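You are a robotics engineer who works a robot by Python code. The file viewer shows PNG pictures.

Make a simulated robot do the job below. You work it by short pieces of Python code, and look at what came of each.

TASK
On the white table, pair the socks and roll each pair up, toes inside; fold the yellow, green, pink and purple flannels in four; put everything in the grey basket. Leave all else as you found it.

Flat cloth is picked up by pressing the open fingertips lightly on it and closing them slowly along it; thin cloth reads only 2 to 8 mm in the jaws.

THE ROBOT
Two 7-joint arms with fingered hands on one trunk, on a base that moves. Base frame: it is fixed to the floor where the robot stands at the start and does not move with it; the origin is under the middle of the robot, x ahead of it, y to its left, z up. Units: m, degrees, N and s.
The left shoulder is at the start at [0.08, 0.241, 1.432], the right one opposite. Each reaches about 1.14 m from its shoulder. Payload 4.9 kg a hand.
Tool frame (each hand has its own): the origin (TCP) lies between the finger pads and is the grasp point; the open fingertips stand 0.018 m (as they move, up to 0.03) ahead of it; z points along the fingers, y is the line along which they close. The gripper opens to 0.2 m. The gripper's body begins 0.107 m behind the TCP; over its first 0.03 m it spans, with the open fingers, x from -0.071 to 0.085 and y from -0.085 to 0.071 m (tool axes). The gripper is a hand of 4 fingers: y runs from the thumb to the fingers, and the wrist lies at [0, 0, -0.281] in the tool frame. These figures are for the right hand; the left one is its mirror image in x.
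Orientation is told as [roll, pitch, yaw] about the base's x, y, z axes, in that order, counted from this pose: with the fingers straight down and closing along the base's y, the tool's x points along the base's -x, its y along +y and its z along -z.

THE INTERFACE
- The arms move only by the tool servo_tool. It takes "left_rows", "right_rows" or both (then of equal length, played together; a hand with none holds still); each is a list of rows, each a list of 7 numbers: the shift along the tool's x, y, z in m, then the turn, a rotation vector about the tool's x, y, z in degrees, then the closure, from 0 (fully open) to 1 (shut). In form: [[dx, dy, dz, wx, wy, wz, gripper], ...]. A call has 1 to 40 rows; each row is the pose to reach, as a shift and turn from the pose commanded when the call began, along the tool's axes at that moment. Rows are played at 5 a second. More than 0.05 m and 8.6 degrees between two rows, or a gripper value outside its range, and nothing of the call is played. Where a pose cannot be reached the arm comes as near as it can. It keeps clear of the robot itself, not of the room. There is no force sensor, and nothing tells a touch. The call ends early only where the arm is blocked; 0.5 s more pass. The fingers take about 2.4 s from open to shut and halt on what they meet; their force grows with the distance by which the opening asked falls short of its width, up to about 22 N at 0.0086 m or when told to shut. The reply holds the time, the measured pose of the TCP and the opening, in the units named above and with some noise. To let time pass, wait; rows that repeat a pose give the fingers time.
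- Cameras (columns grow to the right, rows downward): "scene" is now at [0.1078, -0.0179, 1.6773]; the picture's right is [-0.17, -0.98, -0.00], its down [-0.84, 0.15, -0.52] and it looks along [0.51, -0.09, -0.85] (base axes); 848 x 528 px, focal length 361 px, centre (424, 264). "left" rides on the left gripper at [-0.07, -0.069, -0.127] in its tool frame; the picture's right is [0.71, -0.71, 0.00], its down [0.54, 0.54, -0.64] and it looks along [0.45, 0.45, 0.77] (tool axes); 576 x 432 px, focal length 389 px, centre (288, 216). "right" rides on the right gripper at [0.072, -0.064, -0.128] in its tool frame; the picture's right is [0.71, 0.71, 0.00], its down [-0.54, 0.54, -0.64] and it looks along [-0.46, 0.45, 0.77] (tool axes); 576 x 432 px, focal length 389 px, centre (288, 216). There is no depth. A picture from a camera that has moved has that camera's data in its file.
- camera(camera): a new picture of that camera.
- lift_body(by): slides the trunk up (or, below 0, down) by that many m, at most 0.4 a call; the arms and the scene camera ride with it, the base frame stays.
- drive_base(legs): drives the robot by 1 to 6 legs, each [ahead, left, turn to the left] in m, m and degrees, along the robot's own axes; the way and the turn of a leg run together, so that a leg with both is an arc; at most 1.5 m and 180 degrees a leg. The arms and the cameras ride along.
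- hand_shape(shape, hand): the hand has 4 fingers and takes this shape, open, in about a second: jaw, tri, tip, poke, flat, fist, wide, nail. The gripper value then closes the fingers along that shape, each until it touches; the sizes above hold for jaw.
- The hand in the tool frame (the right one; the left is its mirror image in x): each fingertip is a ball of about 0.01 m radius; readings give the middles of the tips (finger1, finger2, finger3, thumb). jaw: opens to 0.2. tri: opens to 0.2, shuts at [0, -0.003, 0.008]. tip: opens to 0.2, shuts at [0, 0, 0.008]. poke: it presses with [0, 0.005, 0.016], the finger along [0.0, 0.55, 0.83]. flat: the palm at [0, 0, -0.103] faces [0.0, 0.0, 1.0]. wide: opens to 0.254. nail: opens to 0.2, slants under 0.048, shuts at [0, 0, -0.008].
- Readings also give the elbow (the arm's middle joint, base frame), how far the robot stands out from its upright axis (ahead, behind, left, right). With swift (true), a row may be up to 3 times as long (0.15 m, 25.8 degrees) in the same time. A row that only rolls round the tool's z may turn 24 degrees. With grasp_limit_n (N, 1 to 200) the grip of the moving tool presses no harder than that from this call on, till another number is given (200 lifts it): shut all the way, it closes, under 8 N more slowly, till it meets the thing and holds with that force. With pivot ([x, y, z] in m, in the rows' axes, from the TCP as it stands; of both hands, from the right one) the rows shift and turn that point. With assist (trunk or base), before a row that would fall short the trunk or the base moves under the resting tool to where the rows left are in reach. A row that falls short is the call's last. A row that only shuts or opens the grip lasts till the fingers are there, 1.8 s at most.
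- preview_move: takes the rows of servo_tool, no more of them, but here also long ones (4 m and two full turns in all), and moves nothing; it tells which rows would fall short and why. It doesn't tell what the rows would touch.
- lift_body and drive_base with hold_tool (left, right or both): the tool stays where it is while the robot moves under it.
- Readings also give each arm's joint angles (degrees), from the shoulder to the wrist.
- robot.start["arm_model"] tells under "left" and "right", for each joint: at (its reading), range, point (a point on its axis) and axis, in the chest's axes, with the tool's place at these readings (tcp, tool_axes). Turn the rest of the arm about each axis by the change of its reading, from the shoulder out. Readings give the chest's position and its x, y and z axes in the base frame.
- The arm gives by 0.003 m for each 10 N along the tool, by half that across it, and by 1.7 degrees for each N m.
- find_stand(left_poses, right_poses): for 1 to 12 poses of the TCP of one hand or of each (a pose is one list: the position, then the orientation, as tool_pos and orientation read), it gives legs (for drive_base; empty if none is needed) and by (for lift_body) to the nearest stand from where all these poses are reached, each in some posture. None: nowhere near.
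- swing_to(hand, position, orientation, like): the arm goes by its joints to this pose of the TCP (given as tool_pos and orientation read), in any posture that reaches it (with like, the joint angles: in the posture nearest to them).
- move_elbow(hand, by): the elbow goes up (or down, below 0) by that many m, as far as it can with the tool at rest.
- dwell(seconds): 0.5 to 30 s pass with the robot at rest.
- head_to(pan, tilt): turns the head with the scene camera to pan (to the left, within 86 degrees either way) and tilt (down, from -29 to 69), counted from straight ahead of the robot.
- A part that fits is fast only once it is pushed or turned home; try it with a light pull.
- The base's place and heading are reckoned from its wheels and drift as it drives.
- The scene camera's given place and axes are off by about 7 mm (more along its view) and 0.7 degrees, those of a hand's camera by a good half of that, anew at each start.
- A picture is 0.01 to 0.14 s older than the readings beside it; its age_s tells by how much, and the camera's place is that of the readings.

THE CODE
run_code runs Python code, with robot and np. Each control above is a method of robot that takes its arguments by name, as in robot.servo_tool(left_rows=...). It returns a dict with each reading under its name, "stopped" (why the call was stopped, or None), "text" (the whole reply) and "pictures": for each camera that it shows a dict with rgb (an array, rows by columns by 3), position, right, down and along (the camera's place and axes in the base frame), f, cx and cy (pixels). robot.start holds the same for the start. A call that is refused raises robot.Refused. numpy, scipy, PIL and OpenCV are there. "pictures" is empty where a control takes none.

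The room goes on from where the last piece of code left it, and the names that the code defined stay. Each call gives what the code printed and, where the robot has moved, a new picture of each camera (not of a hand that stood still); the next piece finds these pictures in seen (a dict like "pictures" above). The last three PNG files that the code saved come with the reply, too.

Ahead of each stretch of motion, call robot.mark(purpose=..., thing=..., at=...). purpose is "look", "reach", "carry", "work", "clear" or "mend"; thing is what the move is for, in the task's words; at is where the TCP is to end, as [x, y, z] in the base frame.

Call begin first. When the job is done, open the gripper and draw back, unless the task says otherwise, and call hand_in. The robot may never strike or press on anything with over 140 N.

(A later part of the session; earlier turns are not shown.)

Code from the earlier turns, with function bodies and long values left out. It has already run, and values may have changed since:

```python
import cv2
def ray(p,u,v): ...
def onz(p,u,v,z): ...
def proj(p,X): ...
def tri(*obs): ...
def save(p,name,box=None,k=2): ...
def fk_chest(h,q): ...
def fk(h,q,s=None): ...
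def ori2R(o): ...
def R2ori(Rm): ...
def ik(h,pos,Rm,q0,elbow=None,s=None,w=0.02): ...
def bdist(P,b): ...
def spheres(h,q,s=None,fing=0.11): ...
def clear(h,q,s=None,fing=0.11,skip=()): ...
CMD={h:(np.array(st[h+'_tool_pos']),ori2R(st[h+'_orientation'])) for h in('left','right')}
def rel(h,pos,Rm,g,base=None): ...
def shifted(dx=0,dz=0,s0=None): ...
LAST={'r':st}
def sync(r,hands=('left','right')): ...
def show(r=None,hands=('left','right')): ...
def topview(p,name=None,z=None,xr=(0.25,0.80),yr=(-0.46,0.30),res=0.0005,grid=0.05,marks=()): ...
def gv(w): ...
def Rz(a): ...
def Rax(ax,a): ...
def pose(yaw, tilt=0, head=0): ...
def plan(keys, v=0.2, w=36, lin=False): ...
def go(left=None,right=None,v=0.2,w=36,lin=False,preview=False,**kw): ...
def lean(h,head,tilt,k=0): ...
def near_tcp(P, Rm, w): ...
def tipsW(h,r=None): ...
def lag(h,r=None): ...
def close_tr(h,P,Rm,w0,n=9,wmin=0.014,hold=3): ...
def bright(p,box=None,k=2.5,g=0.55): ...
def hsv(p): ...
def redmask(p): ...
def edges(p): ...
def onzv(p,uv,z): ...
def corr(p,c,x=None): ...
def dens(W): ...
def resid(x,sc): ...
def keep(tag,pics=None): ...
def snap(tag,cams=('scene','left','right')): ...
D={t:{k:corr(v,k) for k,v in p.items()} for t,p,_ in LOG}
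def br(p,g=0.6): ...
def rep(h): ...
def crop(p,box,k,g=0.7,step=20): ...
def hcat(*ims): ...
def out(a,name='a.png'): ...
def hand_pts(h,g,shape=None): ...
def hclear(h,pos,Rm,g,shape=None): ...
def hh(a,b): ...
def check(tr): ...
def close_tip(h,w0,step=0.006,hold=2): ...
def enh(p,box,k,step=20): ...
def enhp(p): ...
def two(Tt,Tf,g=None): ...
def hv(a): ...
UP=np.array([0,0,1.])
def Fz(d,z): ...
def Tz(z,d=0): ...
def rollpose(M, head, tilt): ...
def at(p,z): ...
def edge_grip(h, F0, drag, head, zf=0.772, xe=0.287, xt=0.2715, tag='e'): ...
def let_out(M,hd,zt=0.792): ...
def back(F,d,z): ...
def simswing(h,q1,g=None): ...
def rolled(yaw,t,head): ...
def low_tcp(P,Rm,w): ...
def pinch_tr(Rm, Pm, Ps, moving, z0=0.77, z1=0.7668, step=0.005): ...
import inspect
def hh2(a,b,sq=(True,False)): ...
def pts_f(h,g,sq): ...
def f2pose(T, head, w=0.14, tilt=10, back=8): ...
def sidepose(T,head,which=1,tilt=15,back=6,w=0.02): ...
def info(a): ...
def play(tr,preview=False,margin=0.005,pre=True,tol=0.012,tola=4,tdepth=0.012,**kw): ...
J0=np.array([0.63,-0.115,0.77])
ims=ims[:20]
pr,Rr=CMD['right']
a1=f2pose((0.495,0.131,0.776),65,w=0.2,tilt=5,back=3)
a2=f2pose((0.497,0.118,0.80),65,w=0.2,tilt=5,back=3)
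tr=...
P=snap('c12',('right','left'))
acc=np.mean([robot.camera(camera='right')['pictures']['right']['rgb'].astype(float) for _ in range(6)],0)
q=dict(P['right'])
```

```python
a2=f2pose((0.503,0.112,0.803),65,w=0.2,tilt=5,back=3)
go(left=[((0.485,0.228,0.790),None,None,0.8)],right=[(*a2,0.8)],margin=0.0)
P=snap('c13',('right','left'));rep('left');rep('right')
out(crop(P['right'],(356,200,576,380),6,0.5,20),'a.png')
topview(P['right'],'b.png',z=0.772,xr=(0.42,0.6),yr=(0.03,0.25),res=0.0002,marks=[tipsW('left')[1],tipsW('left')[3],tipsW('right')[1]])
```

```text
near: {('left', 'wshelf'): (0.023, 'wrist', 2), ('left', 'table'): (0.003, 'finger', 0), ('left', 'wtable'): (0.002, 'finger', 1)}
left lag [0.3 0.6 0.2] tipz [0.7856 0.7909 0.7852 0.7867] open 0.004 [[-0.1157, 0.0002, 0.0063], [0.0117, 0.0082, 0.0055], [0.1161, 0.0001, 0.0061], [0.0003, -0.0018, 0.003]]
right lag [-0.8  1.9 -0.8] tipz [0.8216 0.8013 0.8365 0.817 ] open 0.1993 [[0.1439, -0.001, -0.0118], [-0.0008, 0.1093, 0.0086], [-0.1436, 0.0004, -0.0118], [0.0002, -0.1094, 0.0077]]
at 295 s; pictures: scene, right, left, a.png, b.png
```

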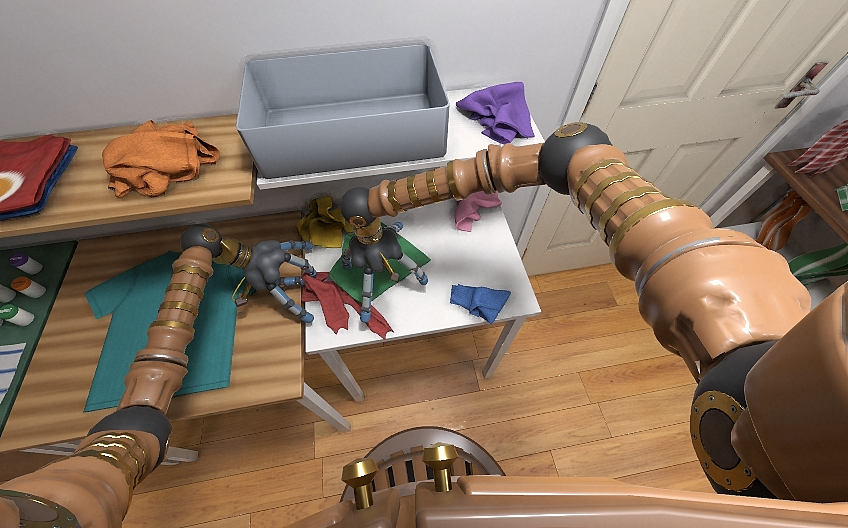

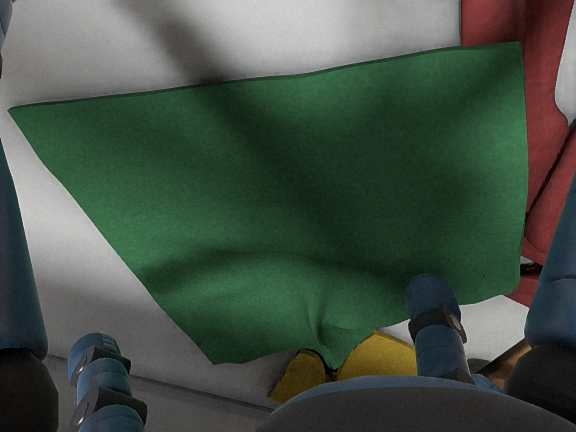

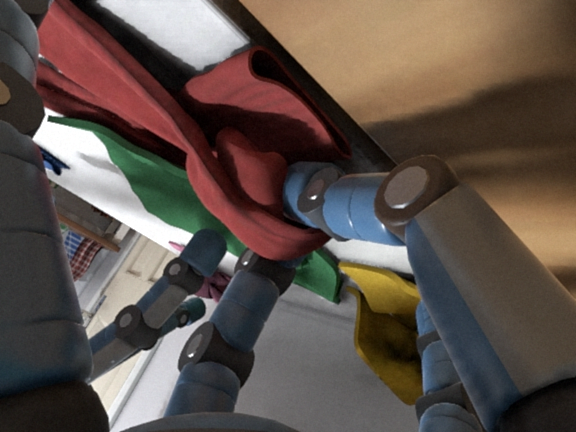

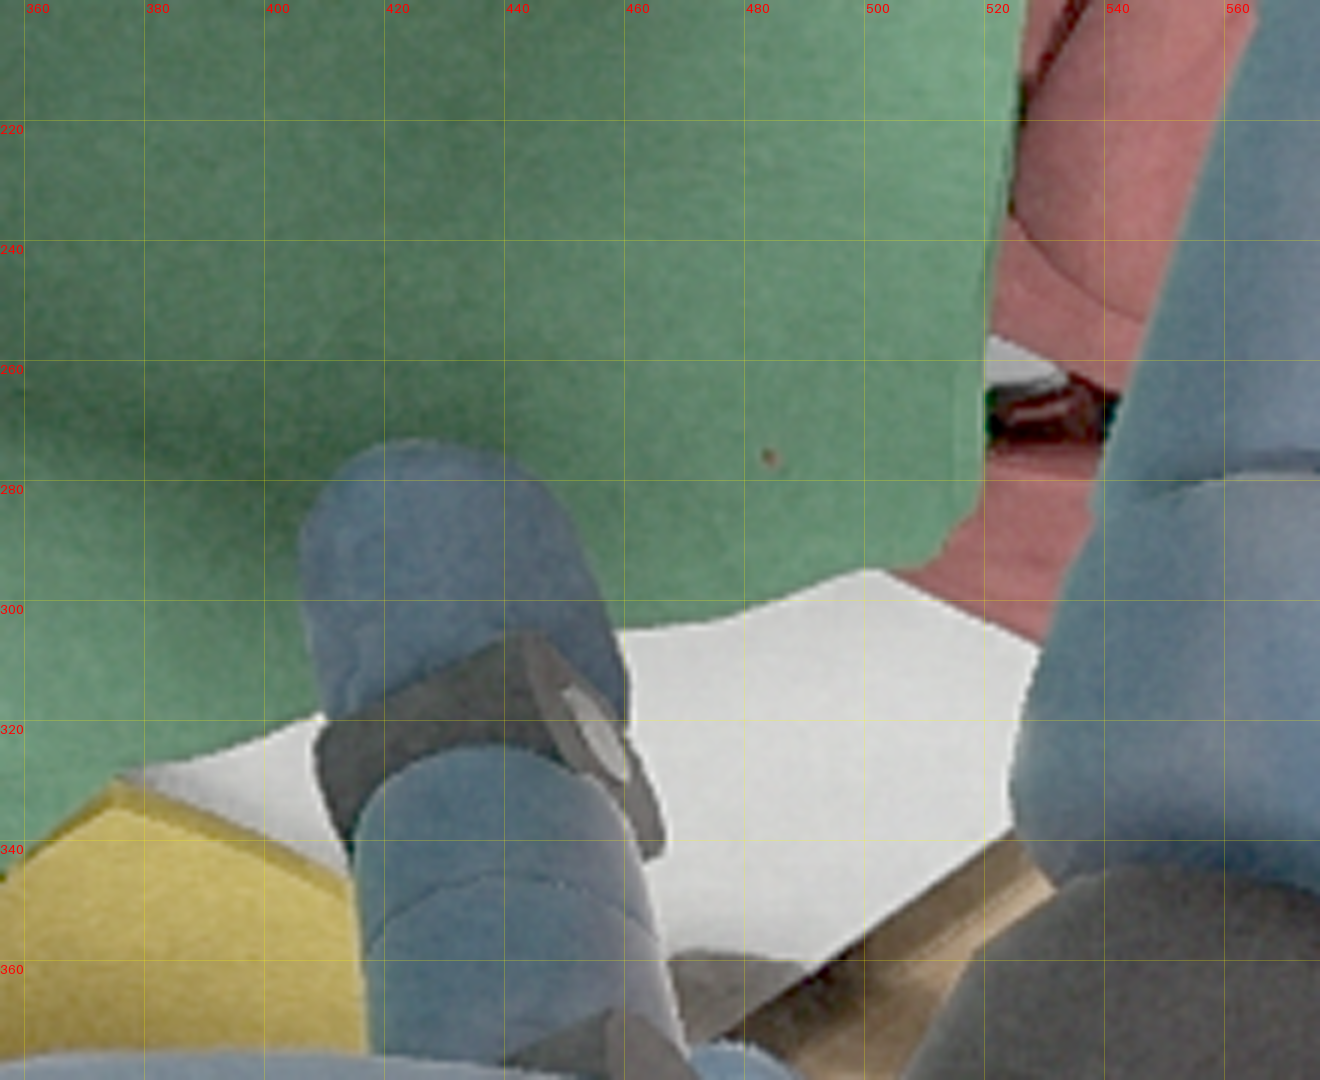

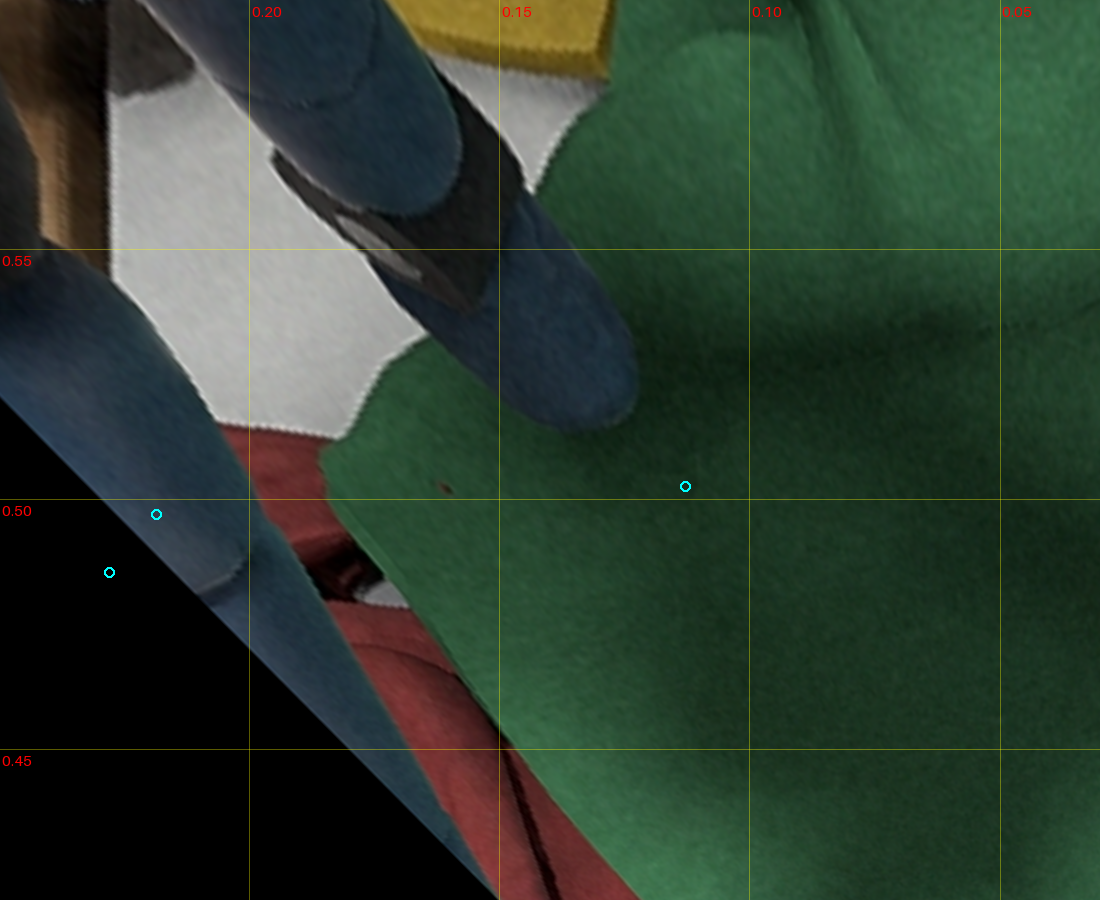

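```python
a2=f2pose((0.506,0.142,0.794),65,w=0.2,tilt=5,back=3)
go(right=[(*a2,0.6)],margin=0.0)
P=snap('c14',('right',));rep('right')
out(crop(P['right'],(380,220,500,320),10,0.45,10),'a.png')
```

```text
near: {('right', 'table'): (0.021, 'finger', 2)}
right lag [-0.9  1.3 -0.4] tipz [0.813  0.7927 0.8279 0.8084] open 0.1993 [[0.1439, -0.001, -0.0118], [-0.0008, 0.1093, 0.0086], [-0.1436, 0.0004, -0.0118], [0.0002, -0.1094, 0.0077]]
at 298 s; pictures: scene, right, a.png
```

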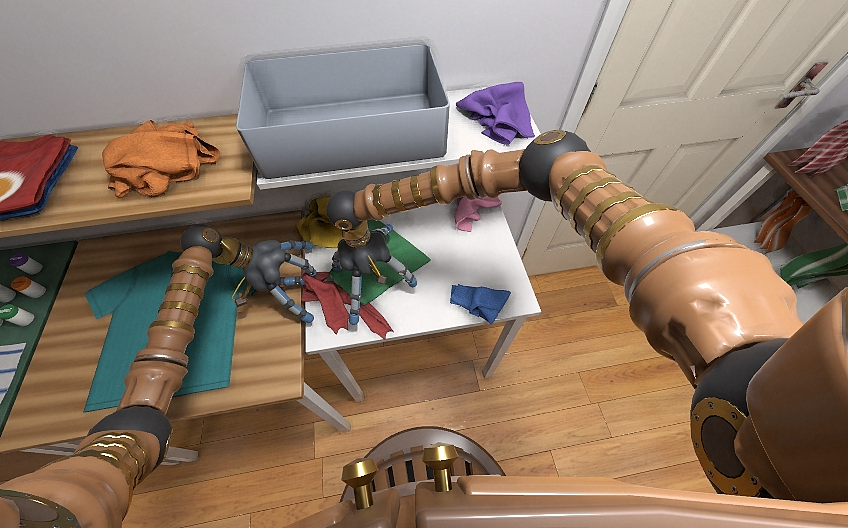

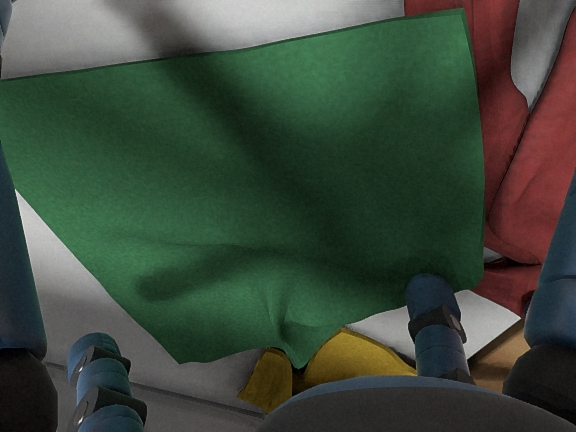

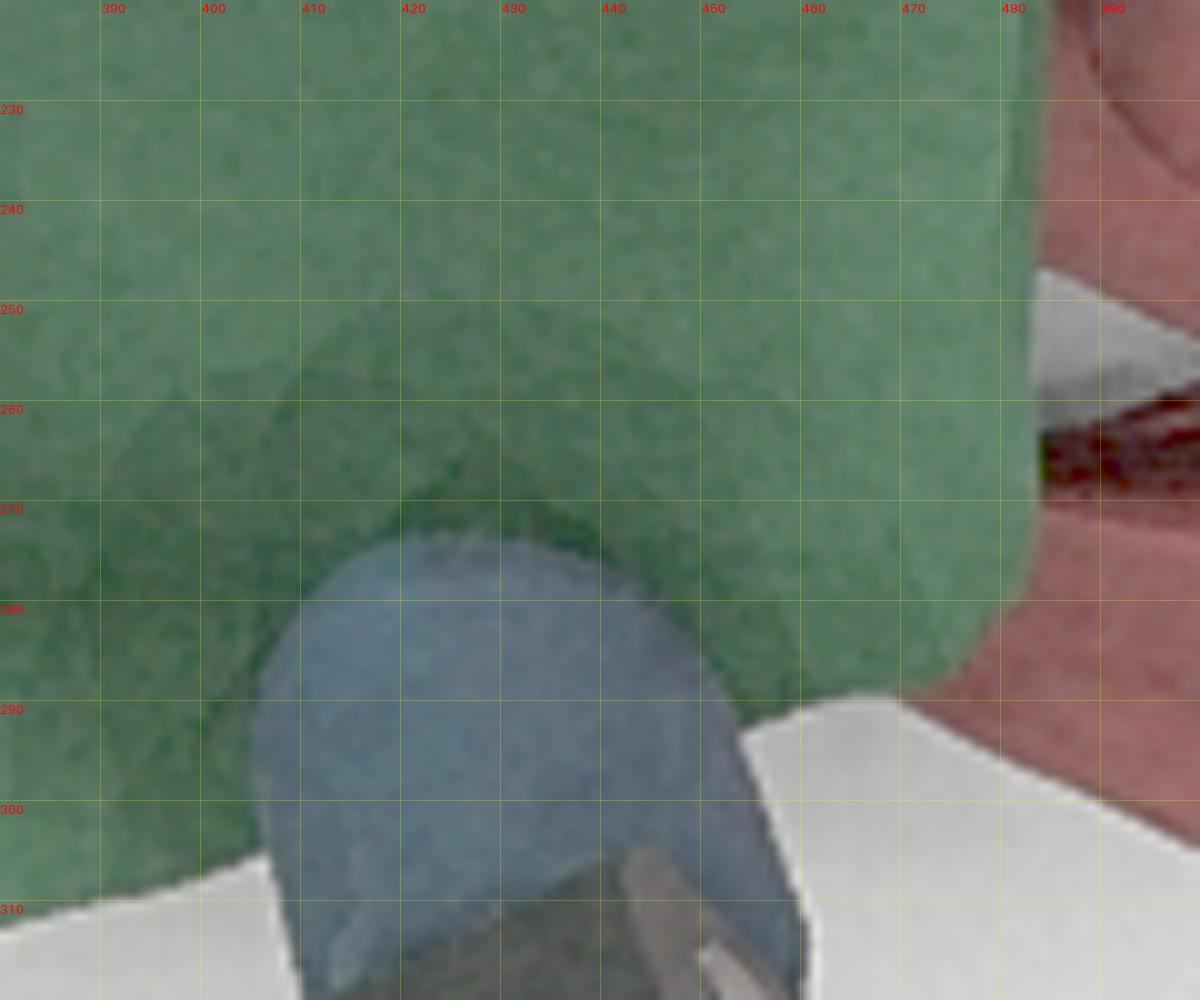

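```python
robot.mark(purpose='clear',thing='red sock',at=[0.36,0.25,0.92])
kl=[((0.485,0.226,0.802),None,gv(0.045),0.9),((0.45,0.265,0.822),None,gv(0.06)),((0.36,0.27,0.87),pose(-160,40,-70),None),((0.30,0.22,0.92),pose(-135,40,-45),None)]
kr=[((0.45,0.02,0.84),None,gv(0.16)),((0.41,-0.07,0.875),pose(-28,8,62),gv(0.12)),((0.34,-0.21,0.885),pose(-32,28,58),gv(0.09)),((0.275,-0.315,0.86),pose(-35,42,55),gv(0.08))]
tr=plan({'left':kl,'right':kr})
play(tr,margin=0.001)
P=snap('b0');rep('left');rep('right')
topview(P['scene'],'a.png')
out(bright(P['right'],None,2.2,0.6),'b.png')
```

```text
near: {('left', 'wshelf'): (-0.002, 'wrist', 7), ('left', 'table'): (0.002, 'finger', 1), ('left', 'wtable'): (0.0, 'finger', 1)}
Traceback (most recent call last):
  File "code129", line 5, in <module>
    play(tr,margin=0.001)
    ~~~~^^^^^^^^^^^^^^^^^
  File "code123", line 14, in play
    if (k=='table' and d<-tdepth) or (k!='table' and d<margin): raise RuntimeError('too near, not played')
                                                                ^^^^^^^^^^^^^^^^^^^^^^^^^^^^^^^^^^^^^^^^^^
RuntimeError: too near, not played
at 298 s; pictures: scene
```

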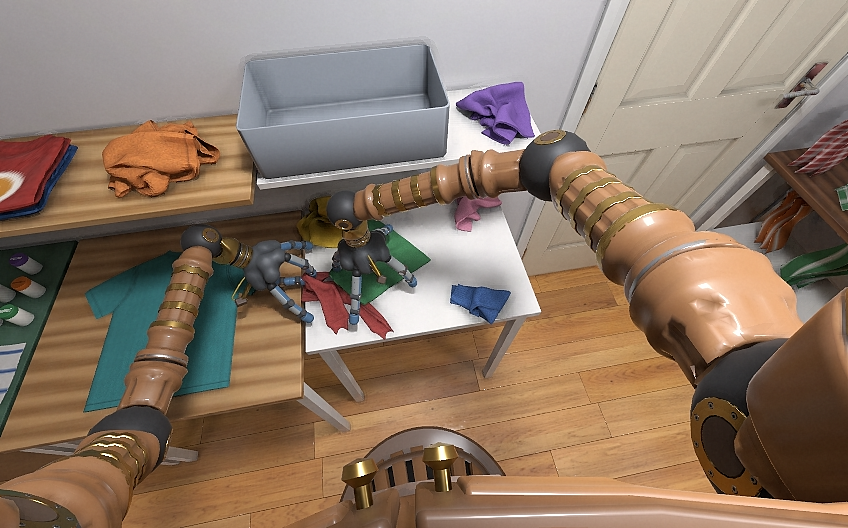

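```python
kl=[((0.483,0.224,0.798),None,gv(0.0),0.4),((0.478,0.226,0.803),pose(-180,41,-90),gv(0.045),0.8),((0.435,0.262,0.818),pose(-175,44,-85),gv(0.06)),((0.35,0.27,0.865),pose(-160,42,-70),None),((0.30,0.22,0.92),pose(-135,40,-45),None)]
kr=[((0.458,0.04,0.82),None,gv(0.18)),((0.44,0.0,0.85),None,gv(0.16)),((0.41,-0.08,0.875),pose(-28,10,62),gv(0.12)),((0.34,-0.21,0.885),pose(-32,28,58),gv(0.09)),((0.275,-0.315,0.86),pose(-35,42,55),gv(0.08))]
tr=plan({'left':kl,'right':kr})
play(tr,margin=0.001)
P=snap('b0');rep('left');rep('right')
topview(P['scene'],'a.png')
out(bright(P['right'],None,2.2,0.6),'b.png')
```

```text
near: {('left', 'wshelf'): (0.015, 'wrist', 1), ('left', 'table'): (0.003, 'finger', 5), ('left', 'wtable'): (0.001, 'finger', 5)}
left lag [ 0.5 -0.9  1.1] tipz [0.9316 0.94   0.9311 0.8905] open 0.0611 [[-0.1461, 0.0005, -0.0135], [0.0011, 0.0396, 0.0082], [0.1459, -0.0006, -0.0131], [-0.0006, -0.0384, 0.008]]
right lag [ 0.3  0.3 -0.4] tipz [0.8662 0.887  0.8695 0.8202] open 0.0805 [[0.1407, 0.0002, -0.0087], [0.0001, 0.05, 0.0084], [-0.1457, 0.0006, -0.0128], [0.0005, -0.0501, 0.0078]]
at 302 s; pictures: scene, right, left, a.png, b.png
```

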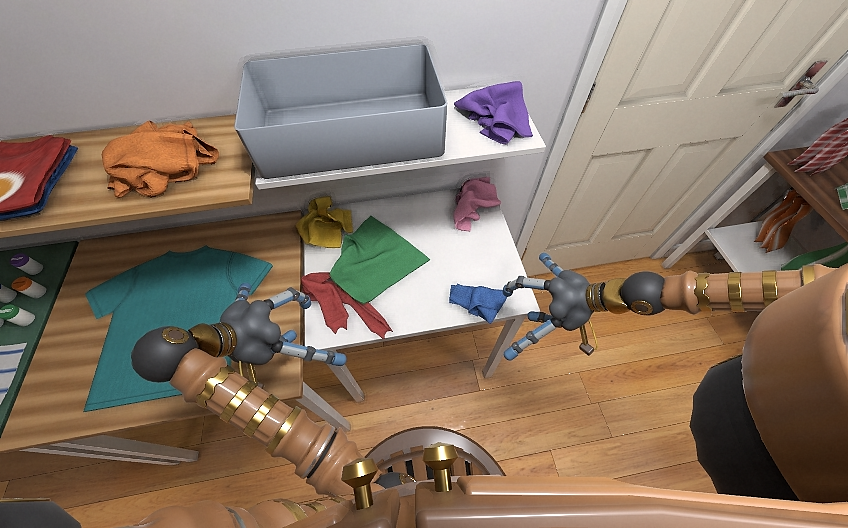

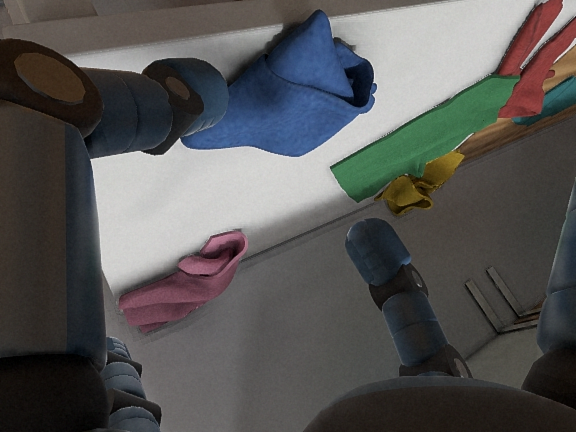

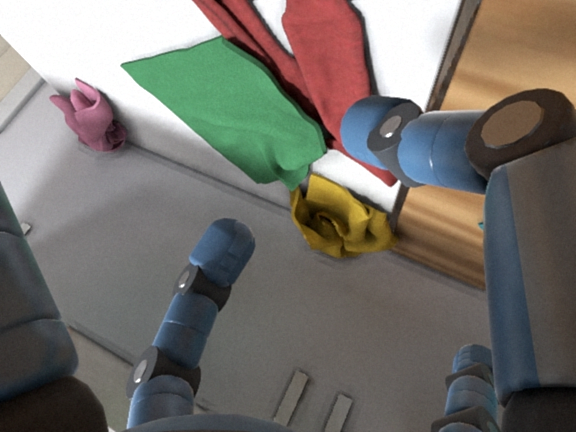

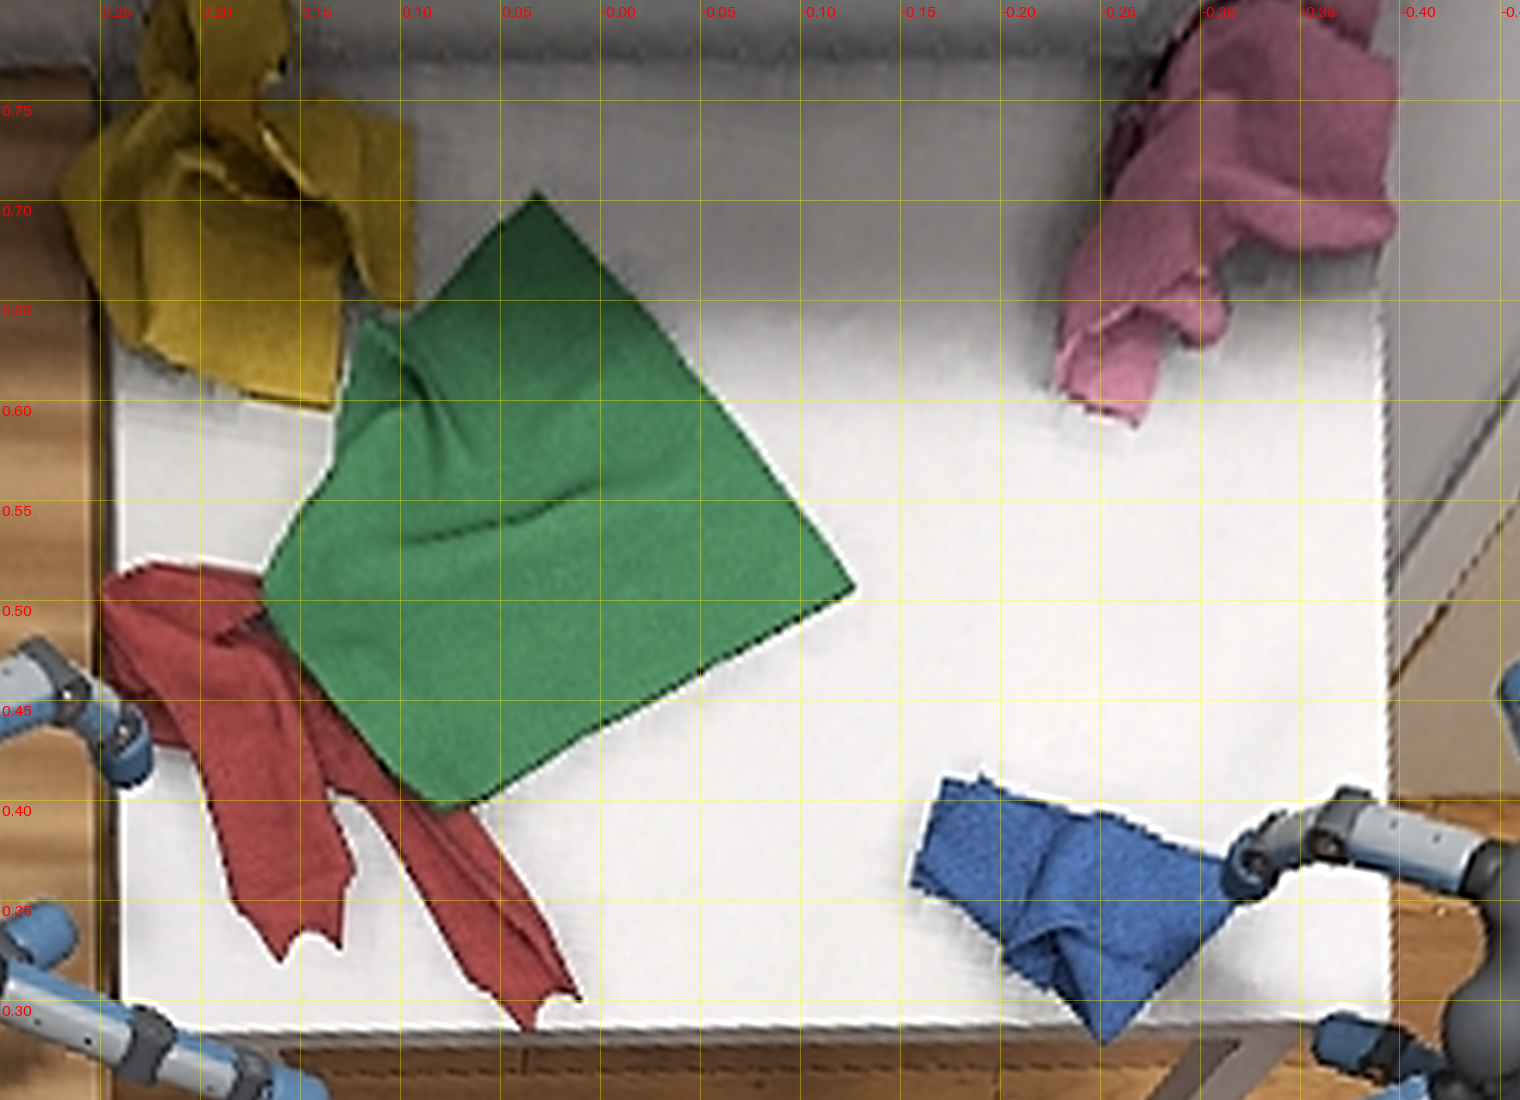

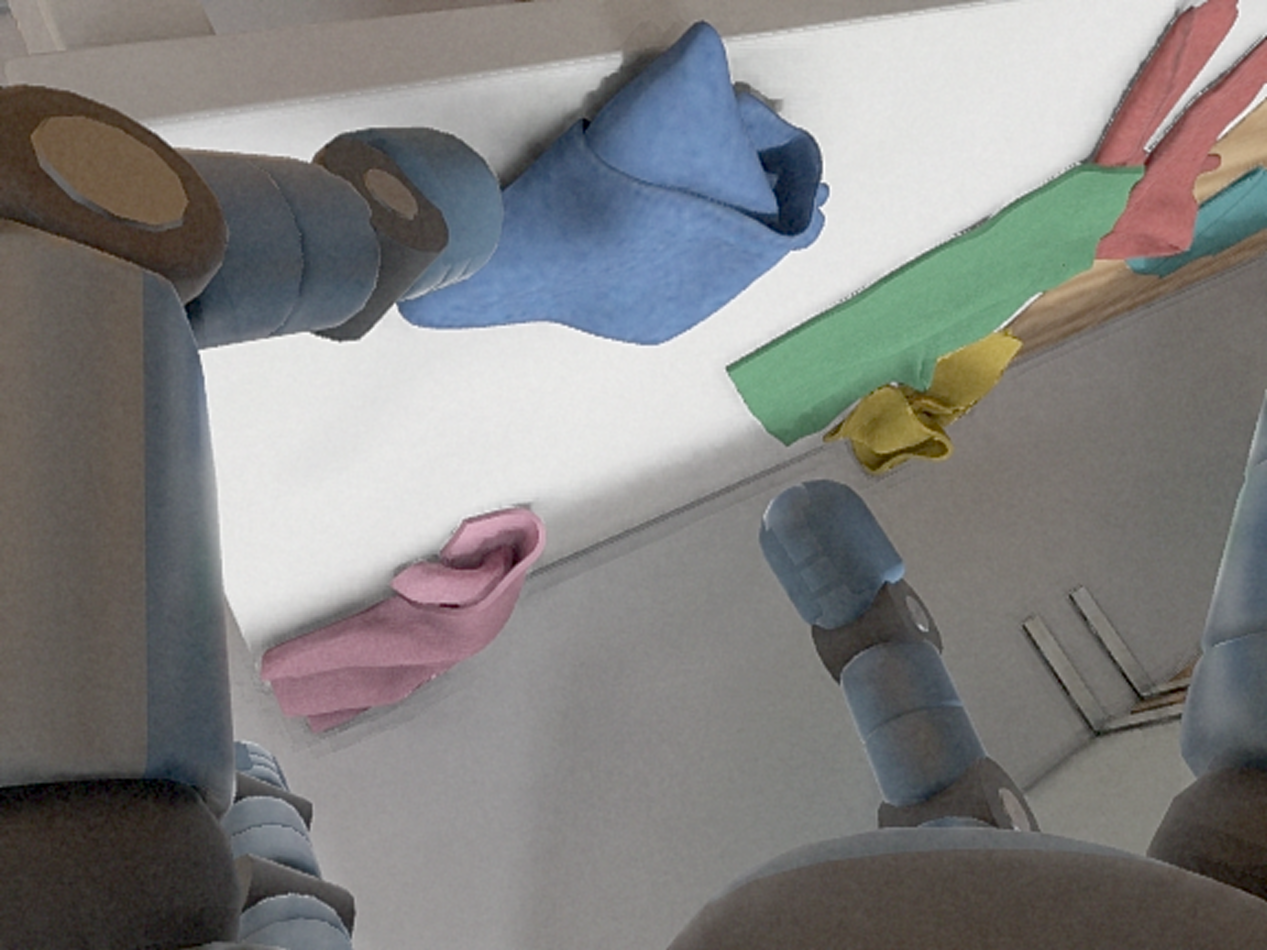

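```python
tags=[t for t in ['clear','lay1','heap1','l6','l7','l8','rel1b','drag1','drag2','r1a','r1g','r2a','r2i','r3a','r3f'] if 'scene' in D[t]]
print(tags)
ims=[]
for t in tags:
    a=topview(D[t]['scene'],None,xr=(0.22,0.66),yr=(-0.42,0.26),res=0.0015).copy();cv2.putText(a,t,(5,25),0,0.9,(255,255,0),2);ims.append(a)
while len(ims)%4: ims.append(np.zeros_like(ims[0]))
out(np.vstack([hcat(*ims[i:i+4]) for i in range(0,len(ims),4)]),'a.png')
topview(D['clear']['scene'],'b.png',xr=(0.26,0.66),yr=(-0.1,0.26),res=0.0004,grid=0.02)
```

```text
['clear', 'lay1', 'heap1', 'l6', 'l7', 'l8', 'rel1b', 'drag1', 'drag2', 'r1g', 'r2i', 'r3f']
at 302 s; pictures: a.png, b.png
```

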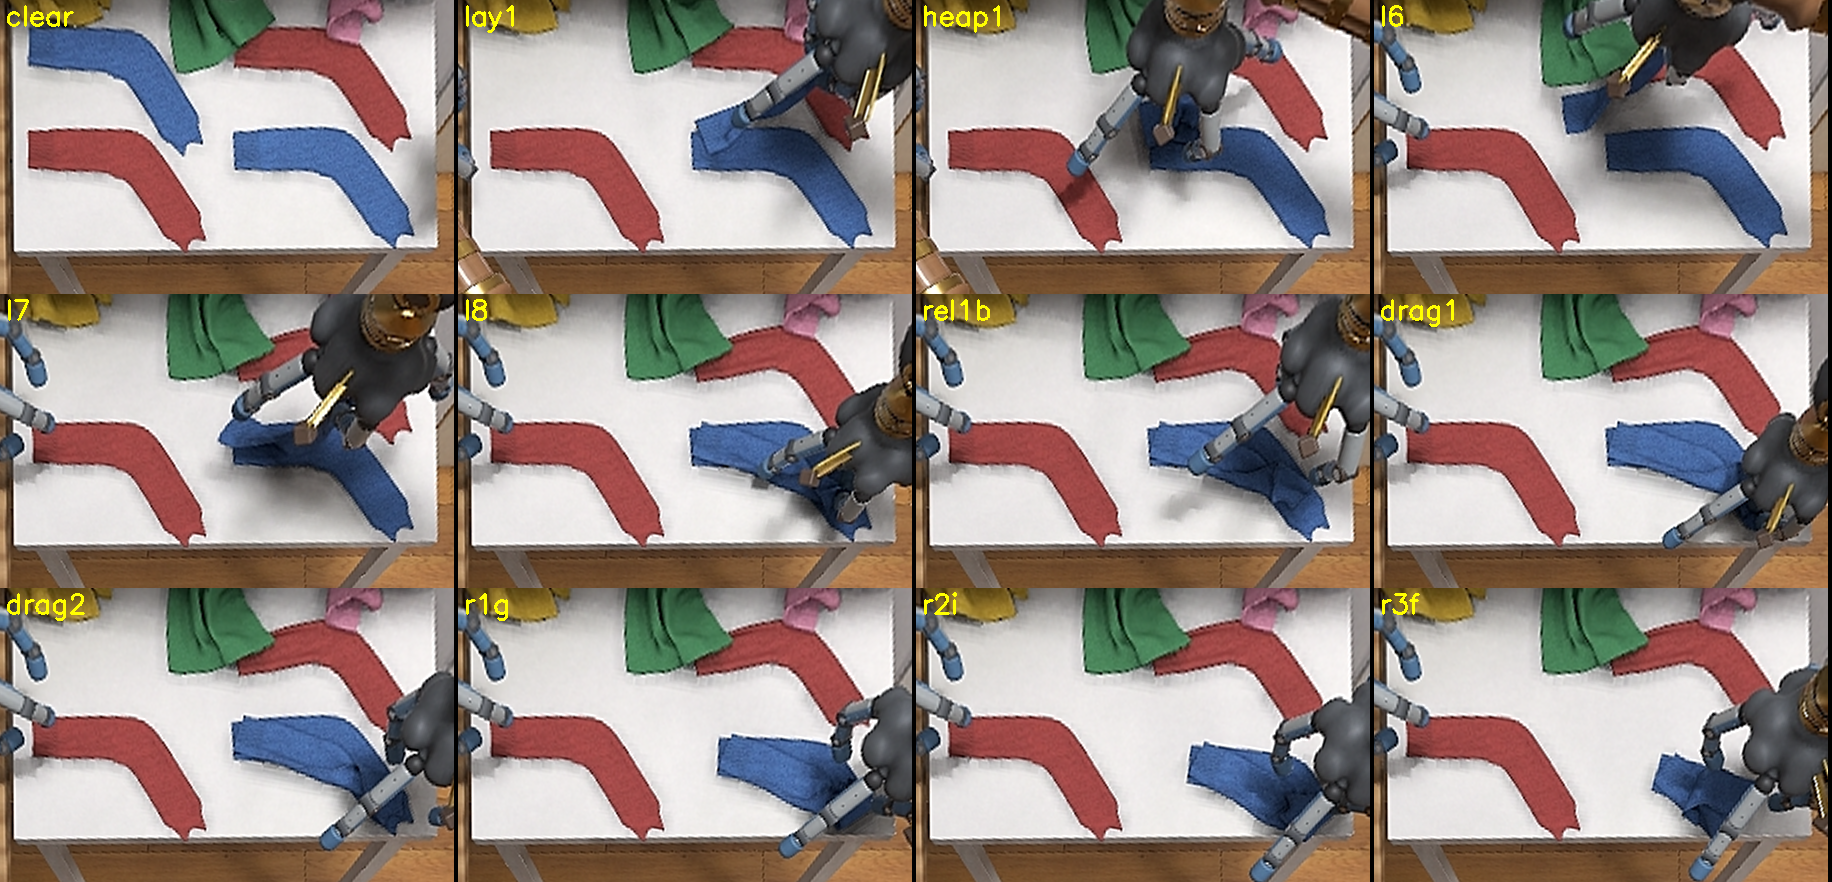

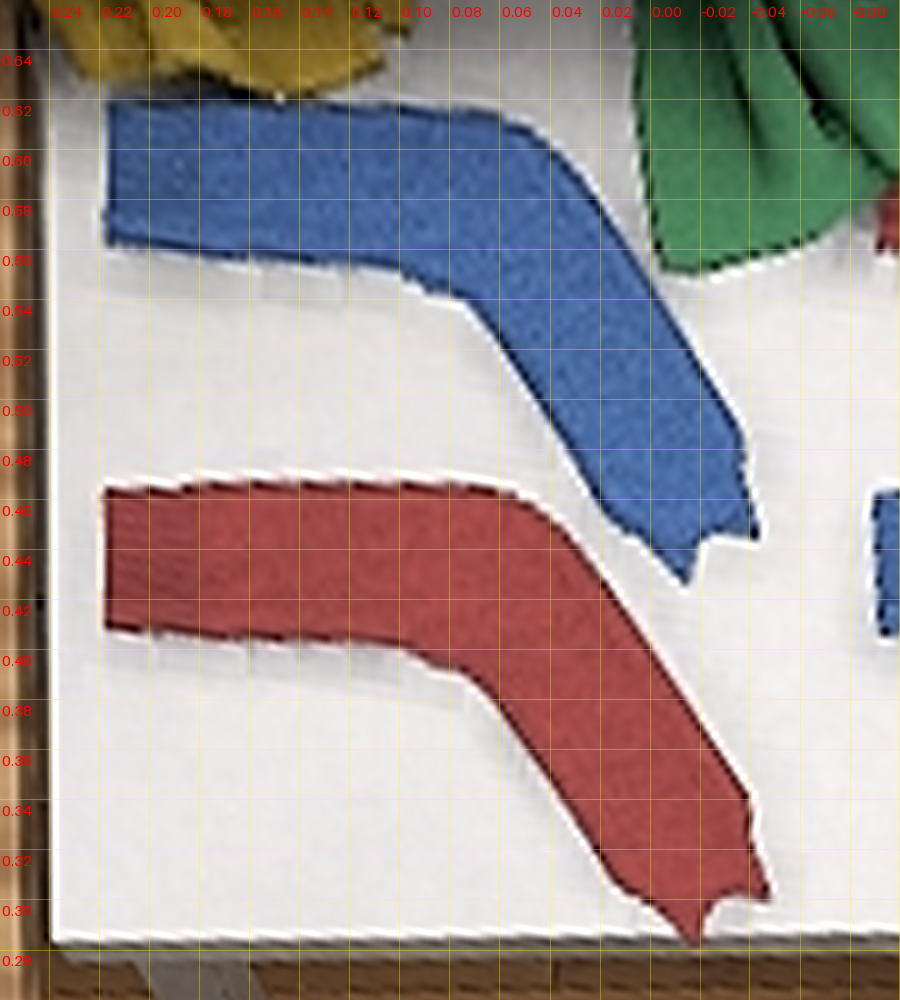

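```python
def two(Tt,Tf,g=None,roll=0):
    # roll>0 raises the side finger on the left of the thumb->finger direction
    Tt=np.array(Tt,float);Tf=np.array(Tf,float);y=Tf-Tt;d=np.linalg.norm(y);y/=d
    x=np.cross(y,[0,0,-1.]);x/=np.linalg.norm(x);z=np.cross(x,y);Rm=np.array([x,y,z]).T
    if roll: Rm=Rax(y,roll)@Rm
    return ((Tt+Tf)/2-0.008*Rm[:,2],Rm,gv(d-0.02) if g is None else g)
def sidez(a):
    return (a[0]+np.array([[.145,0,-.012],[-.145,0,-.012]])@a[1].T).round(3).tolist()
def edge_grip(F0,drag,head,zf=0.772,xe=0.288,xt=0.2715,roll=0,zlow=0.738):
    F0=at(F0,zf);F1=F0-hv(drag)*(F0[0]-xe)/hv(drag)[0];Tt=F1-hv(head)*(xe-xt)/hv(head)[0]
    n=int(np.ceil(np.linalg.norm(F1-F0)/0.007))
    feed=[two(at(Tt,np.interp(s,[0,0.6,1],[0.750,zlow,zlow])),F0+(F1-F0)*s,roll=roll*(0.8+0.2*s)) for s in np.linspace(0,1,n+1)]
    up=[two(at(Tt,z),F1+0.001*UP,roll=roll) for z in np.linspace(zlow,0.756,5)[1:]]
    return feed,up
feed,up=edge_grip((0.382,-0.195),-48,-40,roll=14)
for a in feed[::5]+feed[-1:]+up[-1:]: print(a[0].round(3),np.round(R2ori(a[1])),round(a[2],2),sidez(a),hclear('left',*a)['table'])
hov=(feed[0][0]+0.035*UP,feed[0][1],feed[0][2])
trA=plan({'left':[((0.30,0.02,0.88),pose(-138,25,-48),gv(0.11)),hov],'right':[((0.26,-0.37,0.90),None,gv(0.07)),((0.25,-0.41,0.94),pose(-15,50,75),gv(0.06))]})
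play(trA,preview=True)
t=robot.preview_move(left_rows=[rel('left',*a) for a in [hov]+feed[::3]+feed[-1:]+up])['text'];print(t[:600])
```

```text
[ 0.325 -0.136  0.769] [   8.   11. -135.] 0.28 [[0.423, -0.037, 0.808], [0.221, -0.236, 0.753]] (-0.001, 'finger')
[ 0.313 -0.123  0.766] [  12.   12. -134.] 0.44 [[0.409, -0.022, 0.807], [0.211, -0.225, 0.749]] (-0.001, 'finger')
[ 0.301 -0.11   0.764] [  19.   12. -132.] 0.6 [[0.392, -0.004, 0.805], [0.202, -0.215, 0.745]] (-0.001, 'finger')
[ 0.289 -0.097  0.762] [  30.   12. -129.] 0.75 [[0.372, 0.016, 0.801], [0.194, -0.206, 0.743]] (-0.001, 'finger')
[ 0.276 -0.084  0.76 ] [  51.    9. -121.] 0.88 [[0.342, 0.043, 0.79], [0.194, -0.202, 0.745]] (-0.001, 'finger')
[ 0.273 -0.081  0.759] [  58.    7. -118.] 0.9 [[0.332, 0.05, 0.784], [0.196, -0.204, 0.747]] (-0.001, 'finger')
[ 0.275 -0.082  0.771] [  39.   11. -121.] 0.96 [[0.341, 0.042, 0.807], [0.194, -0.201, 0.752]] (0.0, 'finger')
near: {('left', 'table'): (0.015, 'finger', 10)}
preview: 11 rows ['every row is in reach']
every row is in reach
left fingertips at the last pose, as now bent (base frame): [[0.193, -0.202, 0.753], [0.304, -0.104, 0.789], [0.341, 0.043, 0.808], [0.256, -0.064, 0.74]]
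at 302 s; pictures: scene
```

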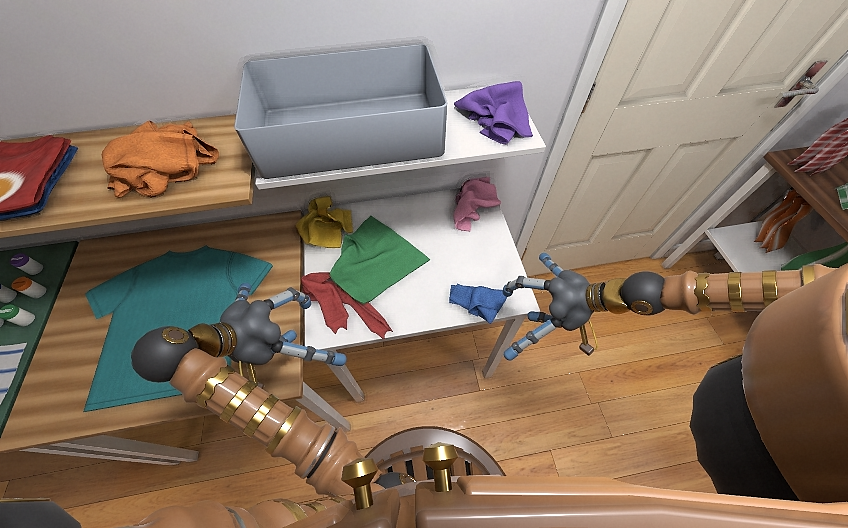

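```python
feed,up=edge_grip((0.380,-0.197),-48,-40,roll=17)
hov=(feed[0][0]+0.035*UP,feed[0][1],feed[0][2])
robot.mark(purpose='reach',thing='blue socks',at=list(map(float,up[-1][0])))
go(left=[((0.30,0.02,0.88),pose(-138,25,-48),gv(0.11)),hov,(*feed[0],0.8)],right=[((0.265,-0.35,0.885),None,gv(0.07)),((0.25,-0.40,0.93),pose(-18,49,72),gv(0.06)),((0.25,-0.41,0.94),pose(-15,50,75),gv(0.06))])
P=snap('b1',('left',));rep('left')
out(bright(P['left'],None,1.5,0.6),'a.png')
play({'left':feed[1:]})
P=snap('b2');rep('left')
out(hcat(bright(P['left'],None,1.5,0.6),bright(P['right'],None,1.5,0.6)),'b.png')
topview(P['scene'],'c.png',xr=(0.2,0.55),yr=(-0.4,0.1))
```

```text
near: {('left', 'table'): (-0.001, 'finger', 14)}
left lag [ 0.4 -1.6  1.4] tipz [0.7491 0.7739 0.8167 0.7508] open 0.1409 [[-0.1461, 0.0005, -0.0135], [0.001, 0.0799, 0.008], [0.1459, -0.0006, -0.0131], [-0.0004, -0.0798, 0.0083]]
near: {('left', 'table'): (-0.001, 'finger', 0)}
left hand would fall short: row 4, 5, 6, 7, 8, 9, 10, 11, 12, 13, 14, 15, 16, 17, 18, 19, 20 (row 4: the arm would meet the robot's body; short by 0.004 m and 1.0 degrees; the last pose is in reach with the trunk moved by 0.15 m; with assist the robot looks for a place from which the rows are in reach)
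left fingertips at the last pose, as now bent (base frame): [[0.201, -0.212, 0.743], [0.313, -0.115, 0.823], [0.325, 0.048, 0.789], [0.247, -0.06, 0.688]]
Traceback (most recent call last):
  File "code133", line 7, in <module>
    play({'left':feed[1:]})
    ~~~~^^^^^^^^^^^^^^^^^^^
  File "code123", line 9, in play
    if 'fall short' in t: print(t);raise RuntimeError('would fall short, not played')
                                   ^^^^^^^^^^^^^^^^^^^^^^^^^^^^^^^^^^^^^^^^^^^^^^^^^^
RuntimeError: would fall short, not played
at 307 s; pictures: scene, right, left, a.png
```

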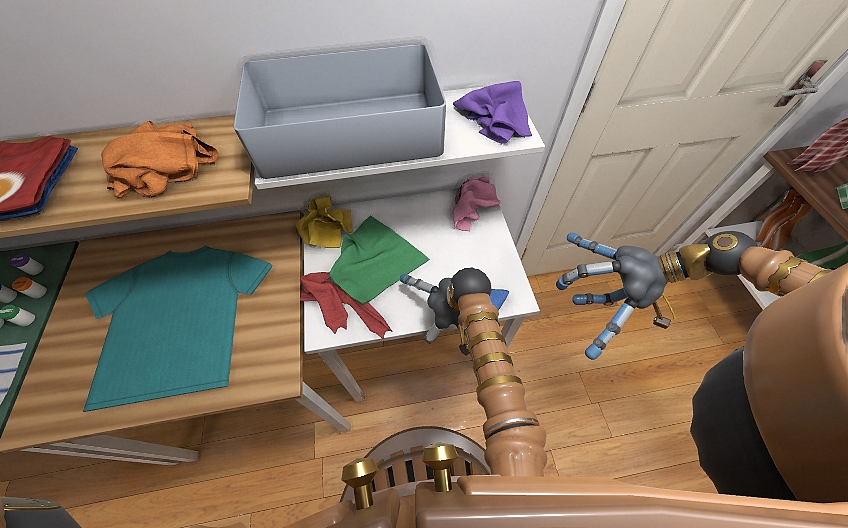

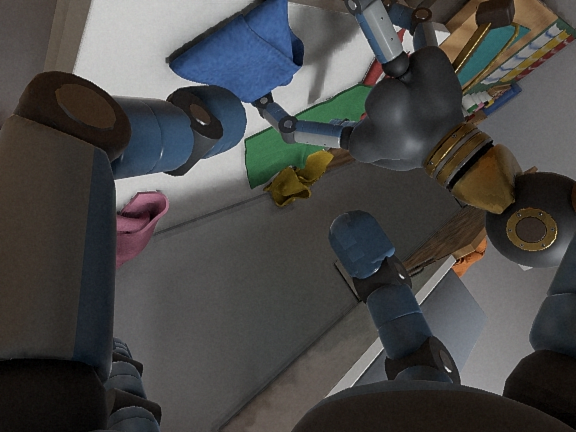

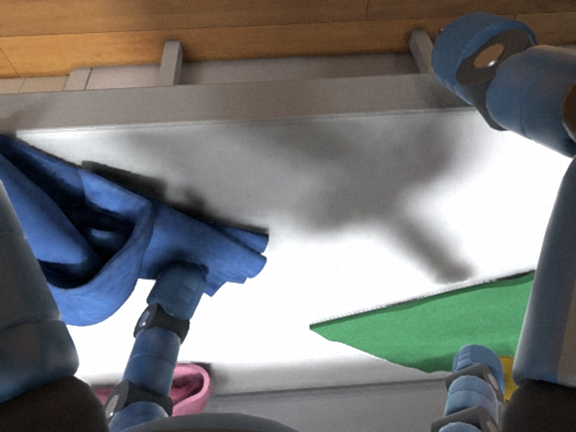

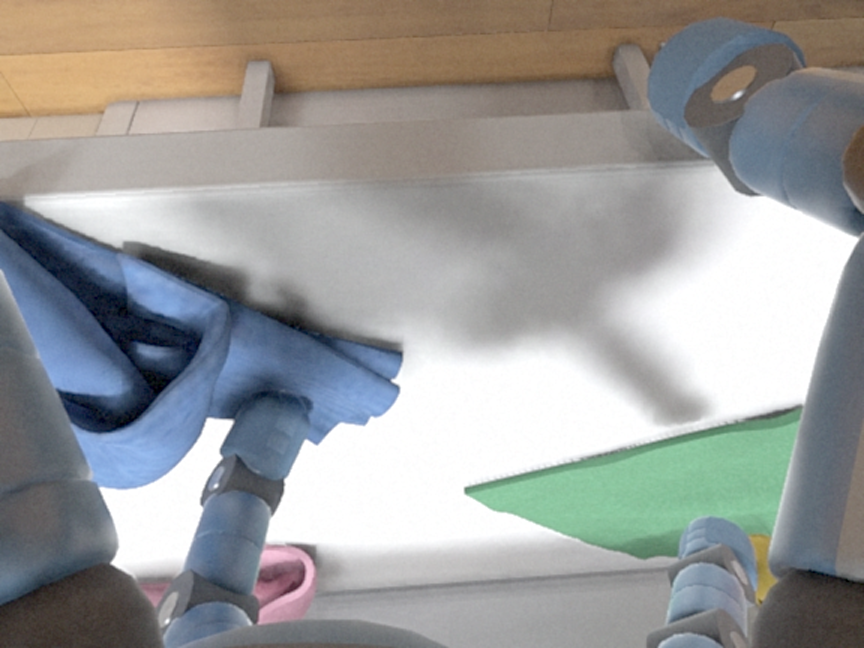

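```python
r=LAST['r'];print(r['left_joint angles'],r['left_elbow'],r['right_joint angles'],r['right_elbow'],r['chest position'])
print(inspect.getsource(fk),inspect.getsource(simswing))
q0=np.array(r['left_joint angles']);t,Rt,pts,_=fk('left',q0);print(np.round(pts,3))
S=pts[1];W=pts[5];E=pts[3];ax=(W-S)/np.linalg.norm(W-S);c=S+ax*((E-S)@ax)
q=q0
for a in range(-30,151,15):
    e=c+Rax(ax,a)@(E-c);q,er,ea,el=ik('left',*CMD['left'],q,elbow=e);print(a,el.round(3),q.round(0),round(er,4))
```

```text
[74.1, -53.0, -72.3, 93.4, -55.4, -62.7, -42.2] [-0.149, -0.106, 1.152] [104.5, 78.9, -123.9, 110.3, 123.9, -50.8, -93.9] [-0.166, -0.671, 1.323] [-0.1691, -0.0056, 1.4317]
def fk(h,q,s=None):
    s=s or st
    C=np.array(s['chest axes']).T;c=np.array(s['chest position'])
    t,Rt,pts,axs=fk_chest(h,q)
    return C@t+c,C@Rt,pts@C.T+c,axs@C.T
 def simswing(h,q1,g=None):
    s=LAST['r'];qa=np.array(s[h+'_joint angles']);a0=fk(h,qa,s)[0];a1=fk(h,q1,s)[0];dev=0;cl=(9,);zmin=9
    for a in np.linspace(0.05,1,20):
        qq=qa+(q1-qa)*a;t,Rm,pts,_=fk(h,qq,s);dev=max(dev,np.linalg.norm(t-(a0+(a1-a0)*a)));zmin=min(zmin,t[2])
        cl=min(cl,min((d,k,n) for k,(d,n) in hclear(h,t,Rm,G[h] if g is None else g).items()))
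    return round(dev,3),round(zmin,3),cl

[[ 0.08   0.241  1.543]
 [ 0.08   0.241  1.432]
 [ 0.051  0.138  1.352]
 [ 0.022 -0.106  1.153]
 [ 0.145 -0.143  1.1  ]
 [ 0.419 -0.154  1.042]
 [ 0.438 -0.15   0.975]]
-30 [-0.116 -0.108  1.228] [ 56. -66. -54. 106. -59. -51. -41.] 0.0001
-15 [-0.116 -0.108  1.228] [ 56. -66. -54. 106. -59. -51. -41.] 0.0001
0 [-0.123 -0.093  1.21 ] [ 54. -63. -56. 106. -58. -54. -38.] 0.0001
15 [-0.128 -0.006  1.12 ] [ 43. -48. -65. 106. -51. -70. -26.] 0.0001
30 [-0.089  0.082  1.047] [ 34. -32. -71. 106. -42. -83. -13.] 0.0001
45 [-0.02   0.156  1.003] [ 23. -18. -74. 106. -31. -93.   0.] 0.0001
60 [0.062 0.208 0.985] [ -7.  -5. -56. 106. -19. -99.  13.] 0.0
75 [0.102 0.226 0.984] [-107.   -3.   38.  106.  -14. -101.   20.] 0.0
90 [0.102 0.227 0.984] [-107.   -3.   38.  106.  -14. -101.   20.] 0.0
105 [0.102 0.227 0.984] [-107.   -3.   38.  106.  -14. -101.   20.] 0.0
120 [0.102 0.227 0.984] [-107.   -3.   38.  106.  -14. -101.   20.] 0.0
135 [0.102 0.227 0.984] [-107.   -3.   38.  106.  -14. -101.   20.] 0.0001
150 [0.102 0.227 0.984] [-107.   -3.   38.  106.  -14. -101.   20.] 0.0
at 307 s; pictures: none, as the robot has not moved
```

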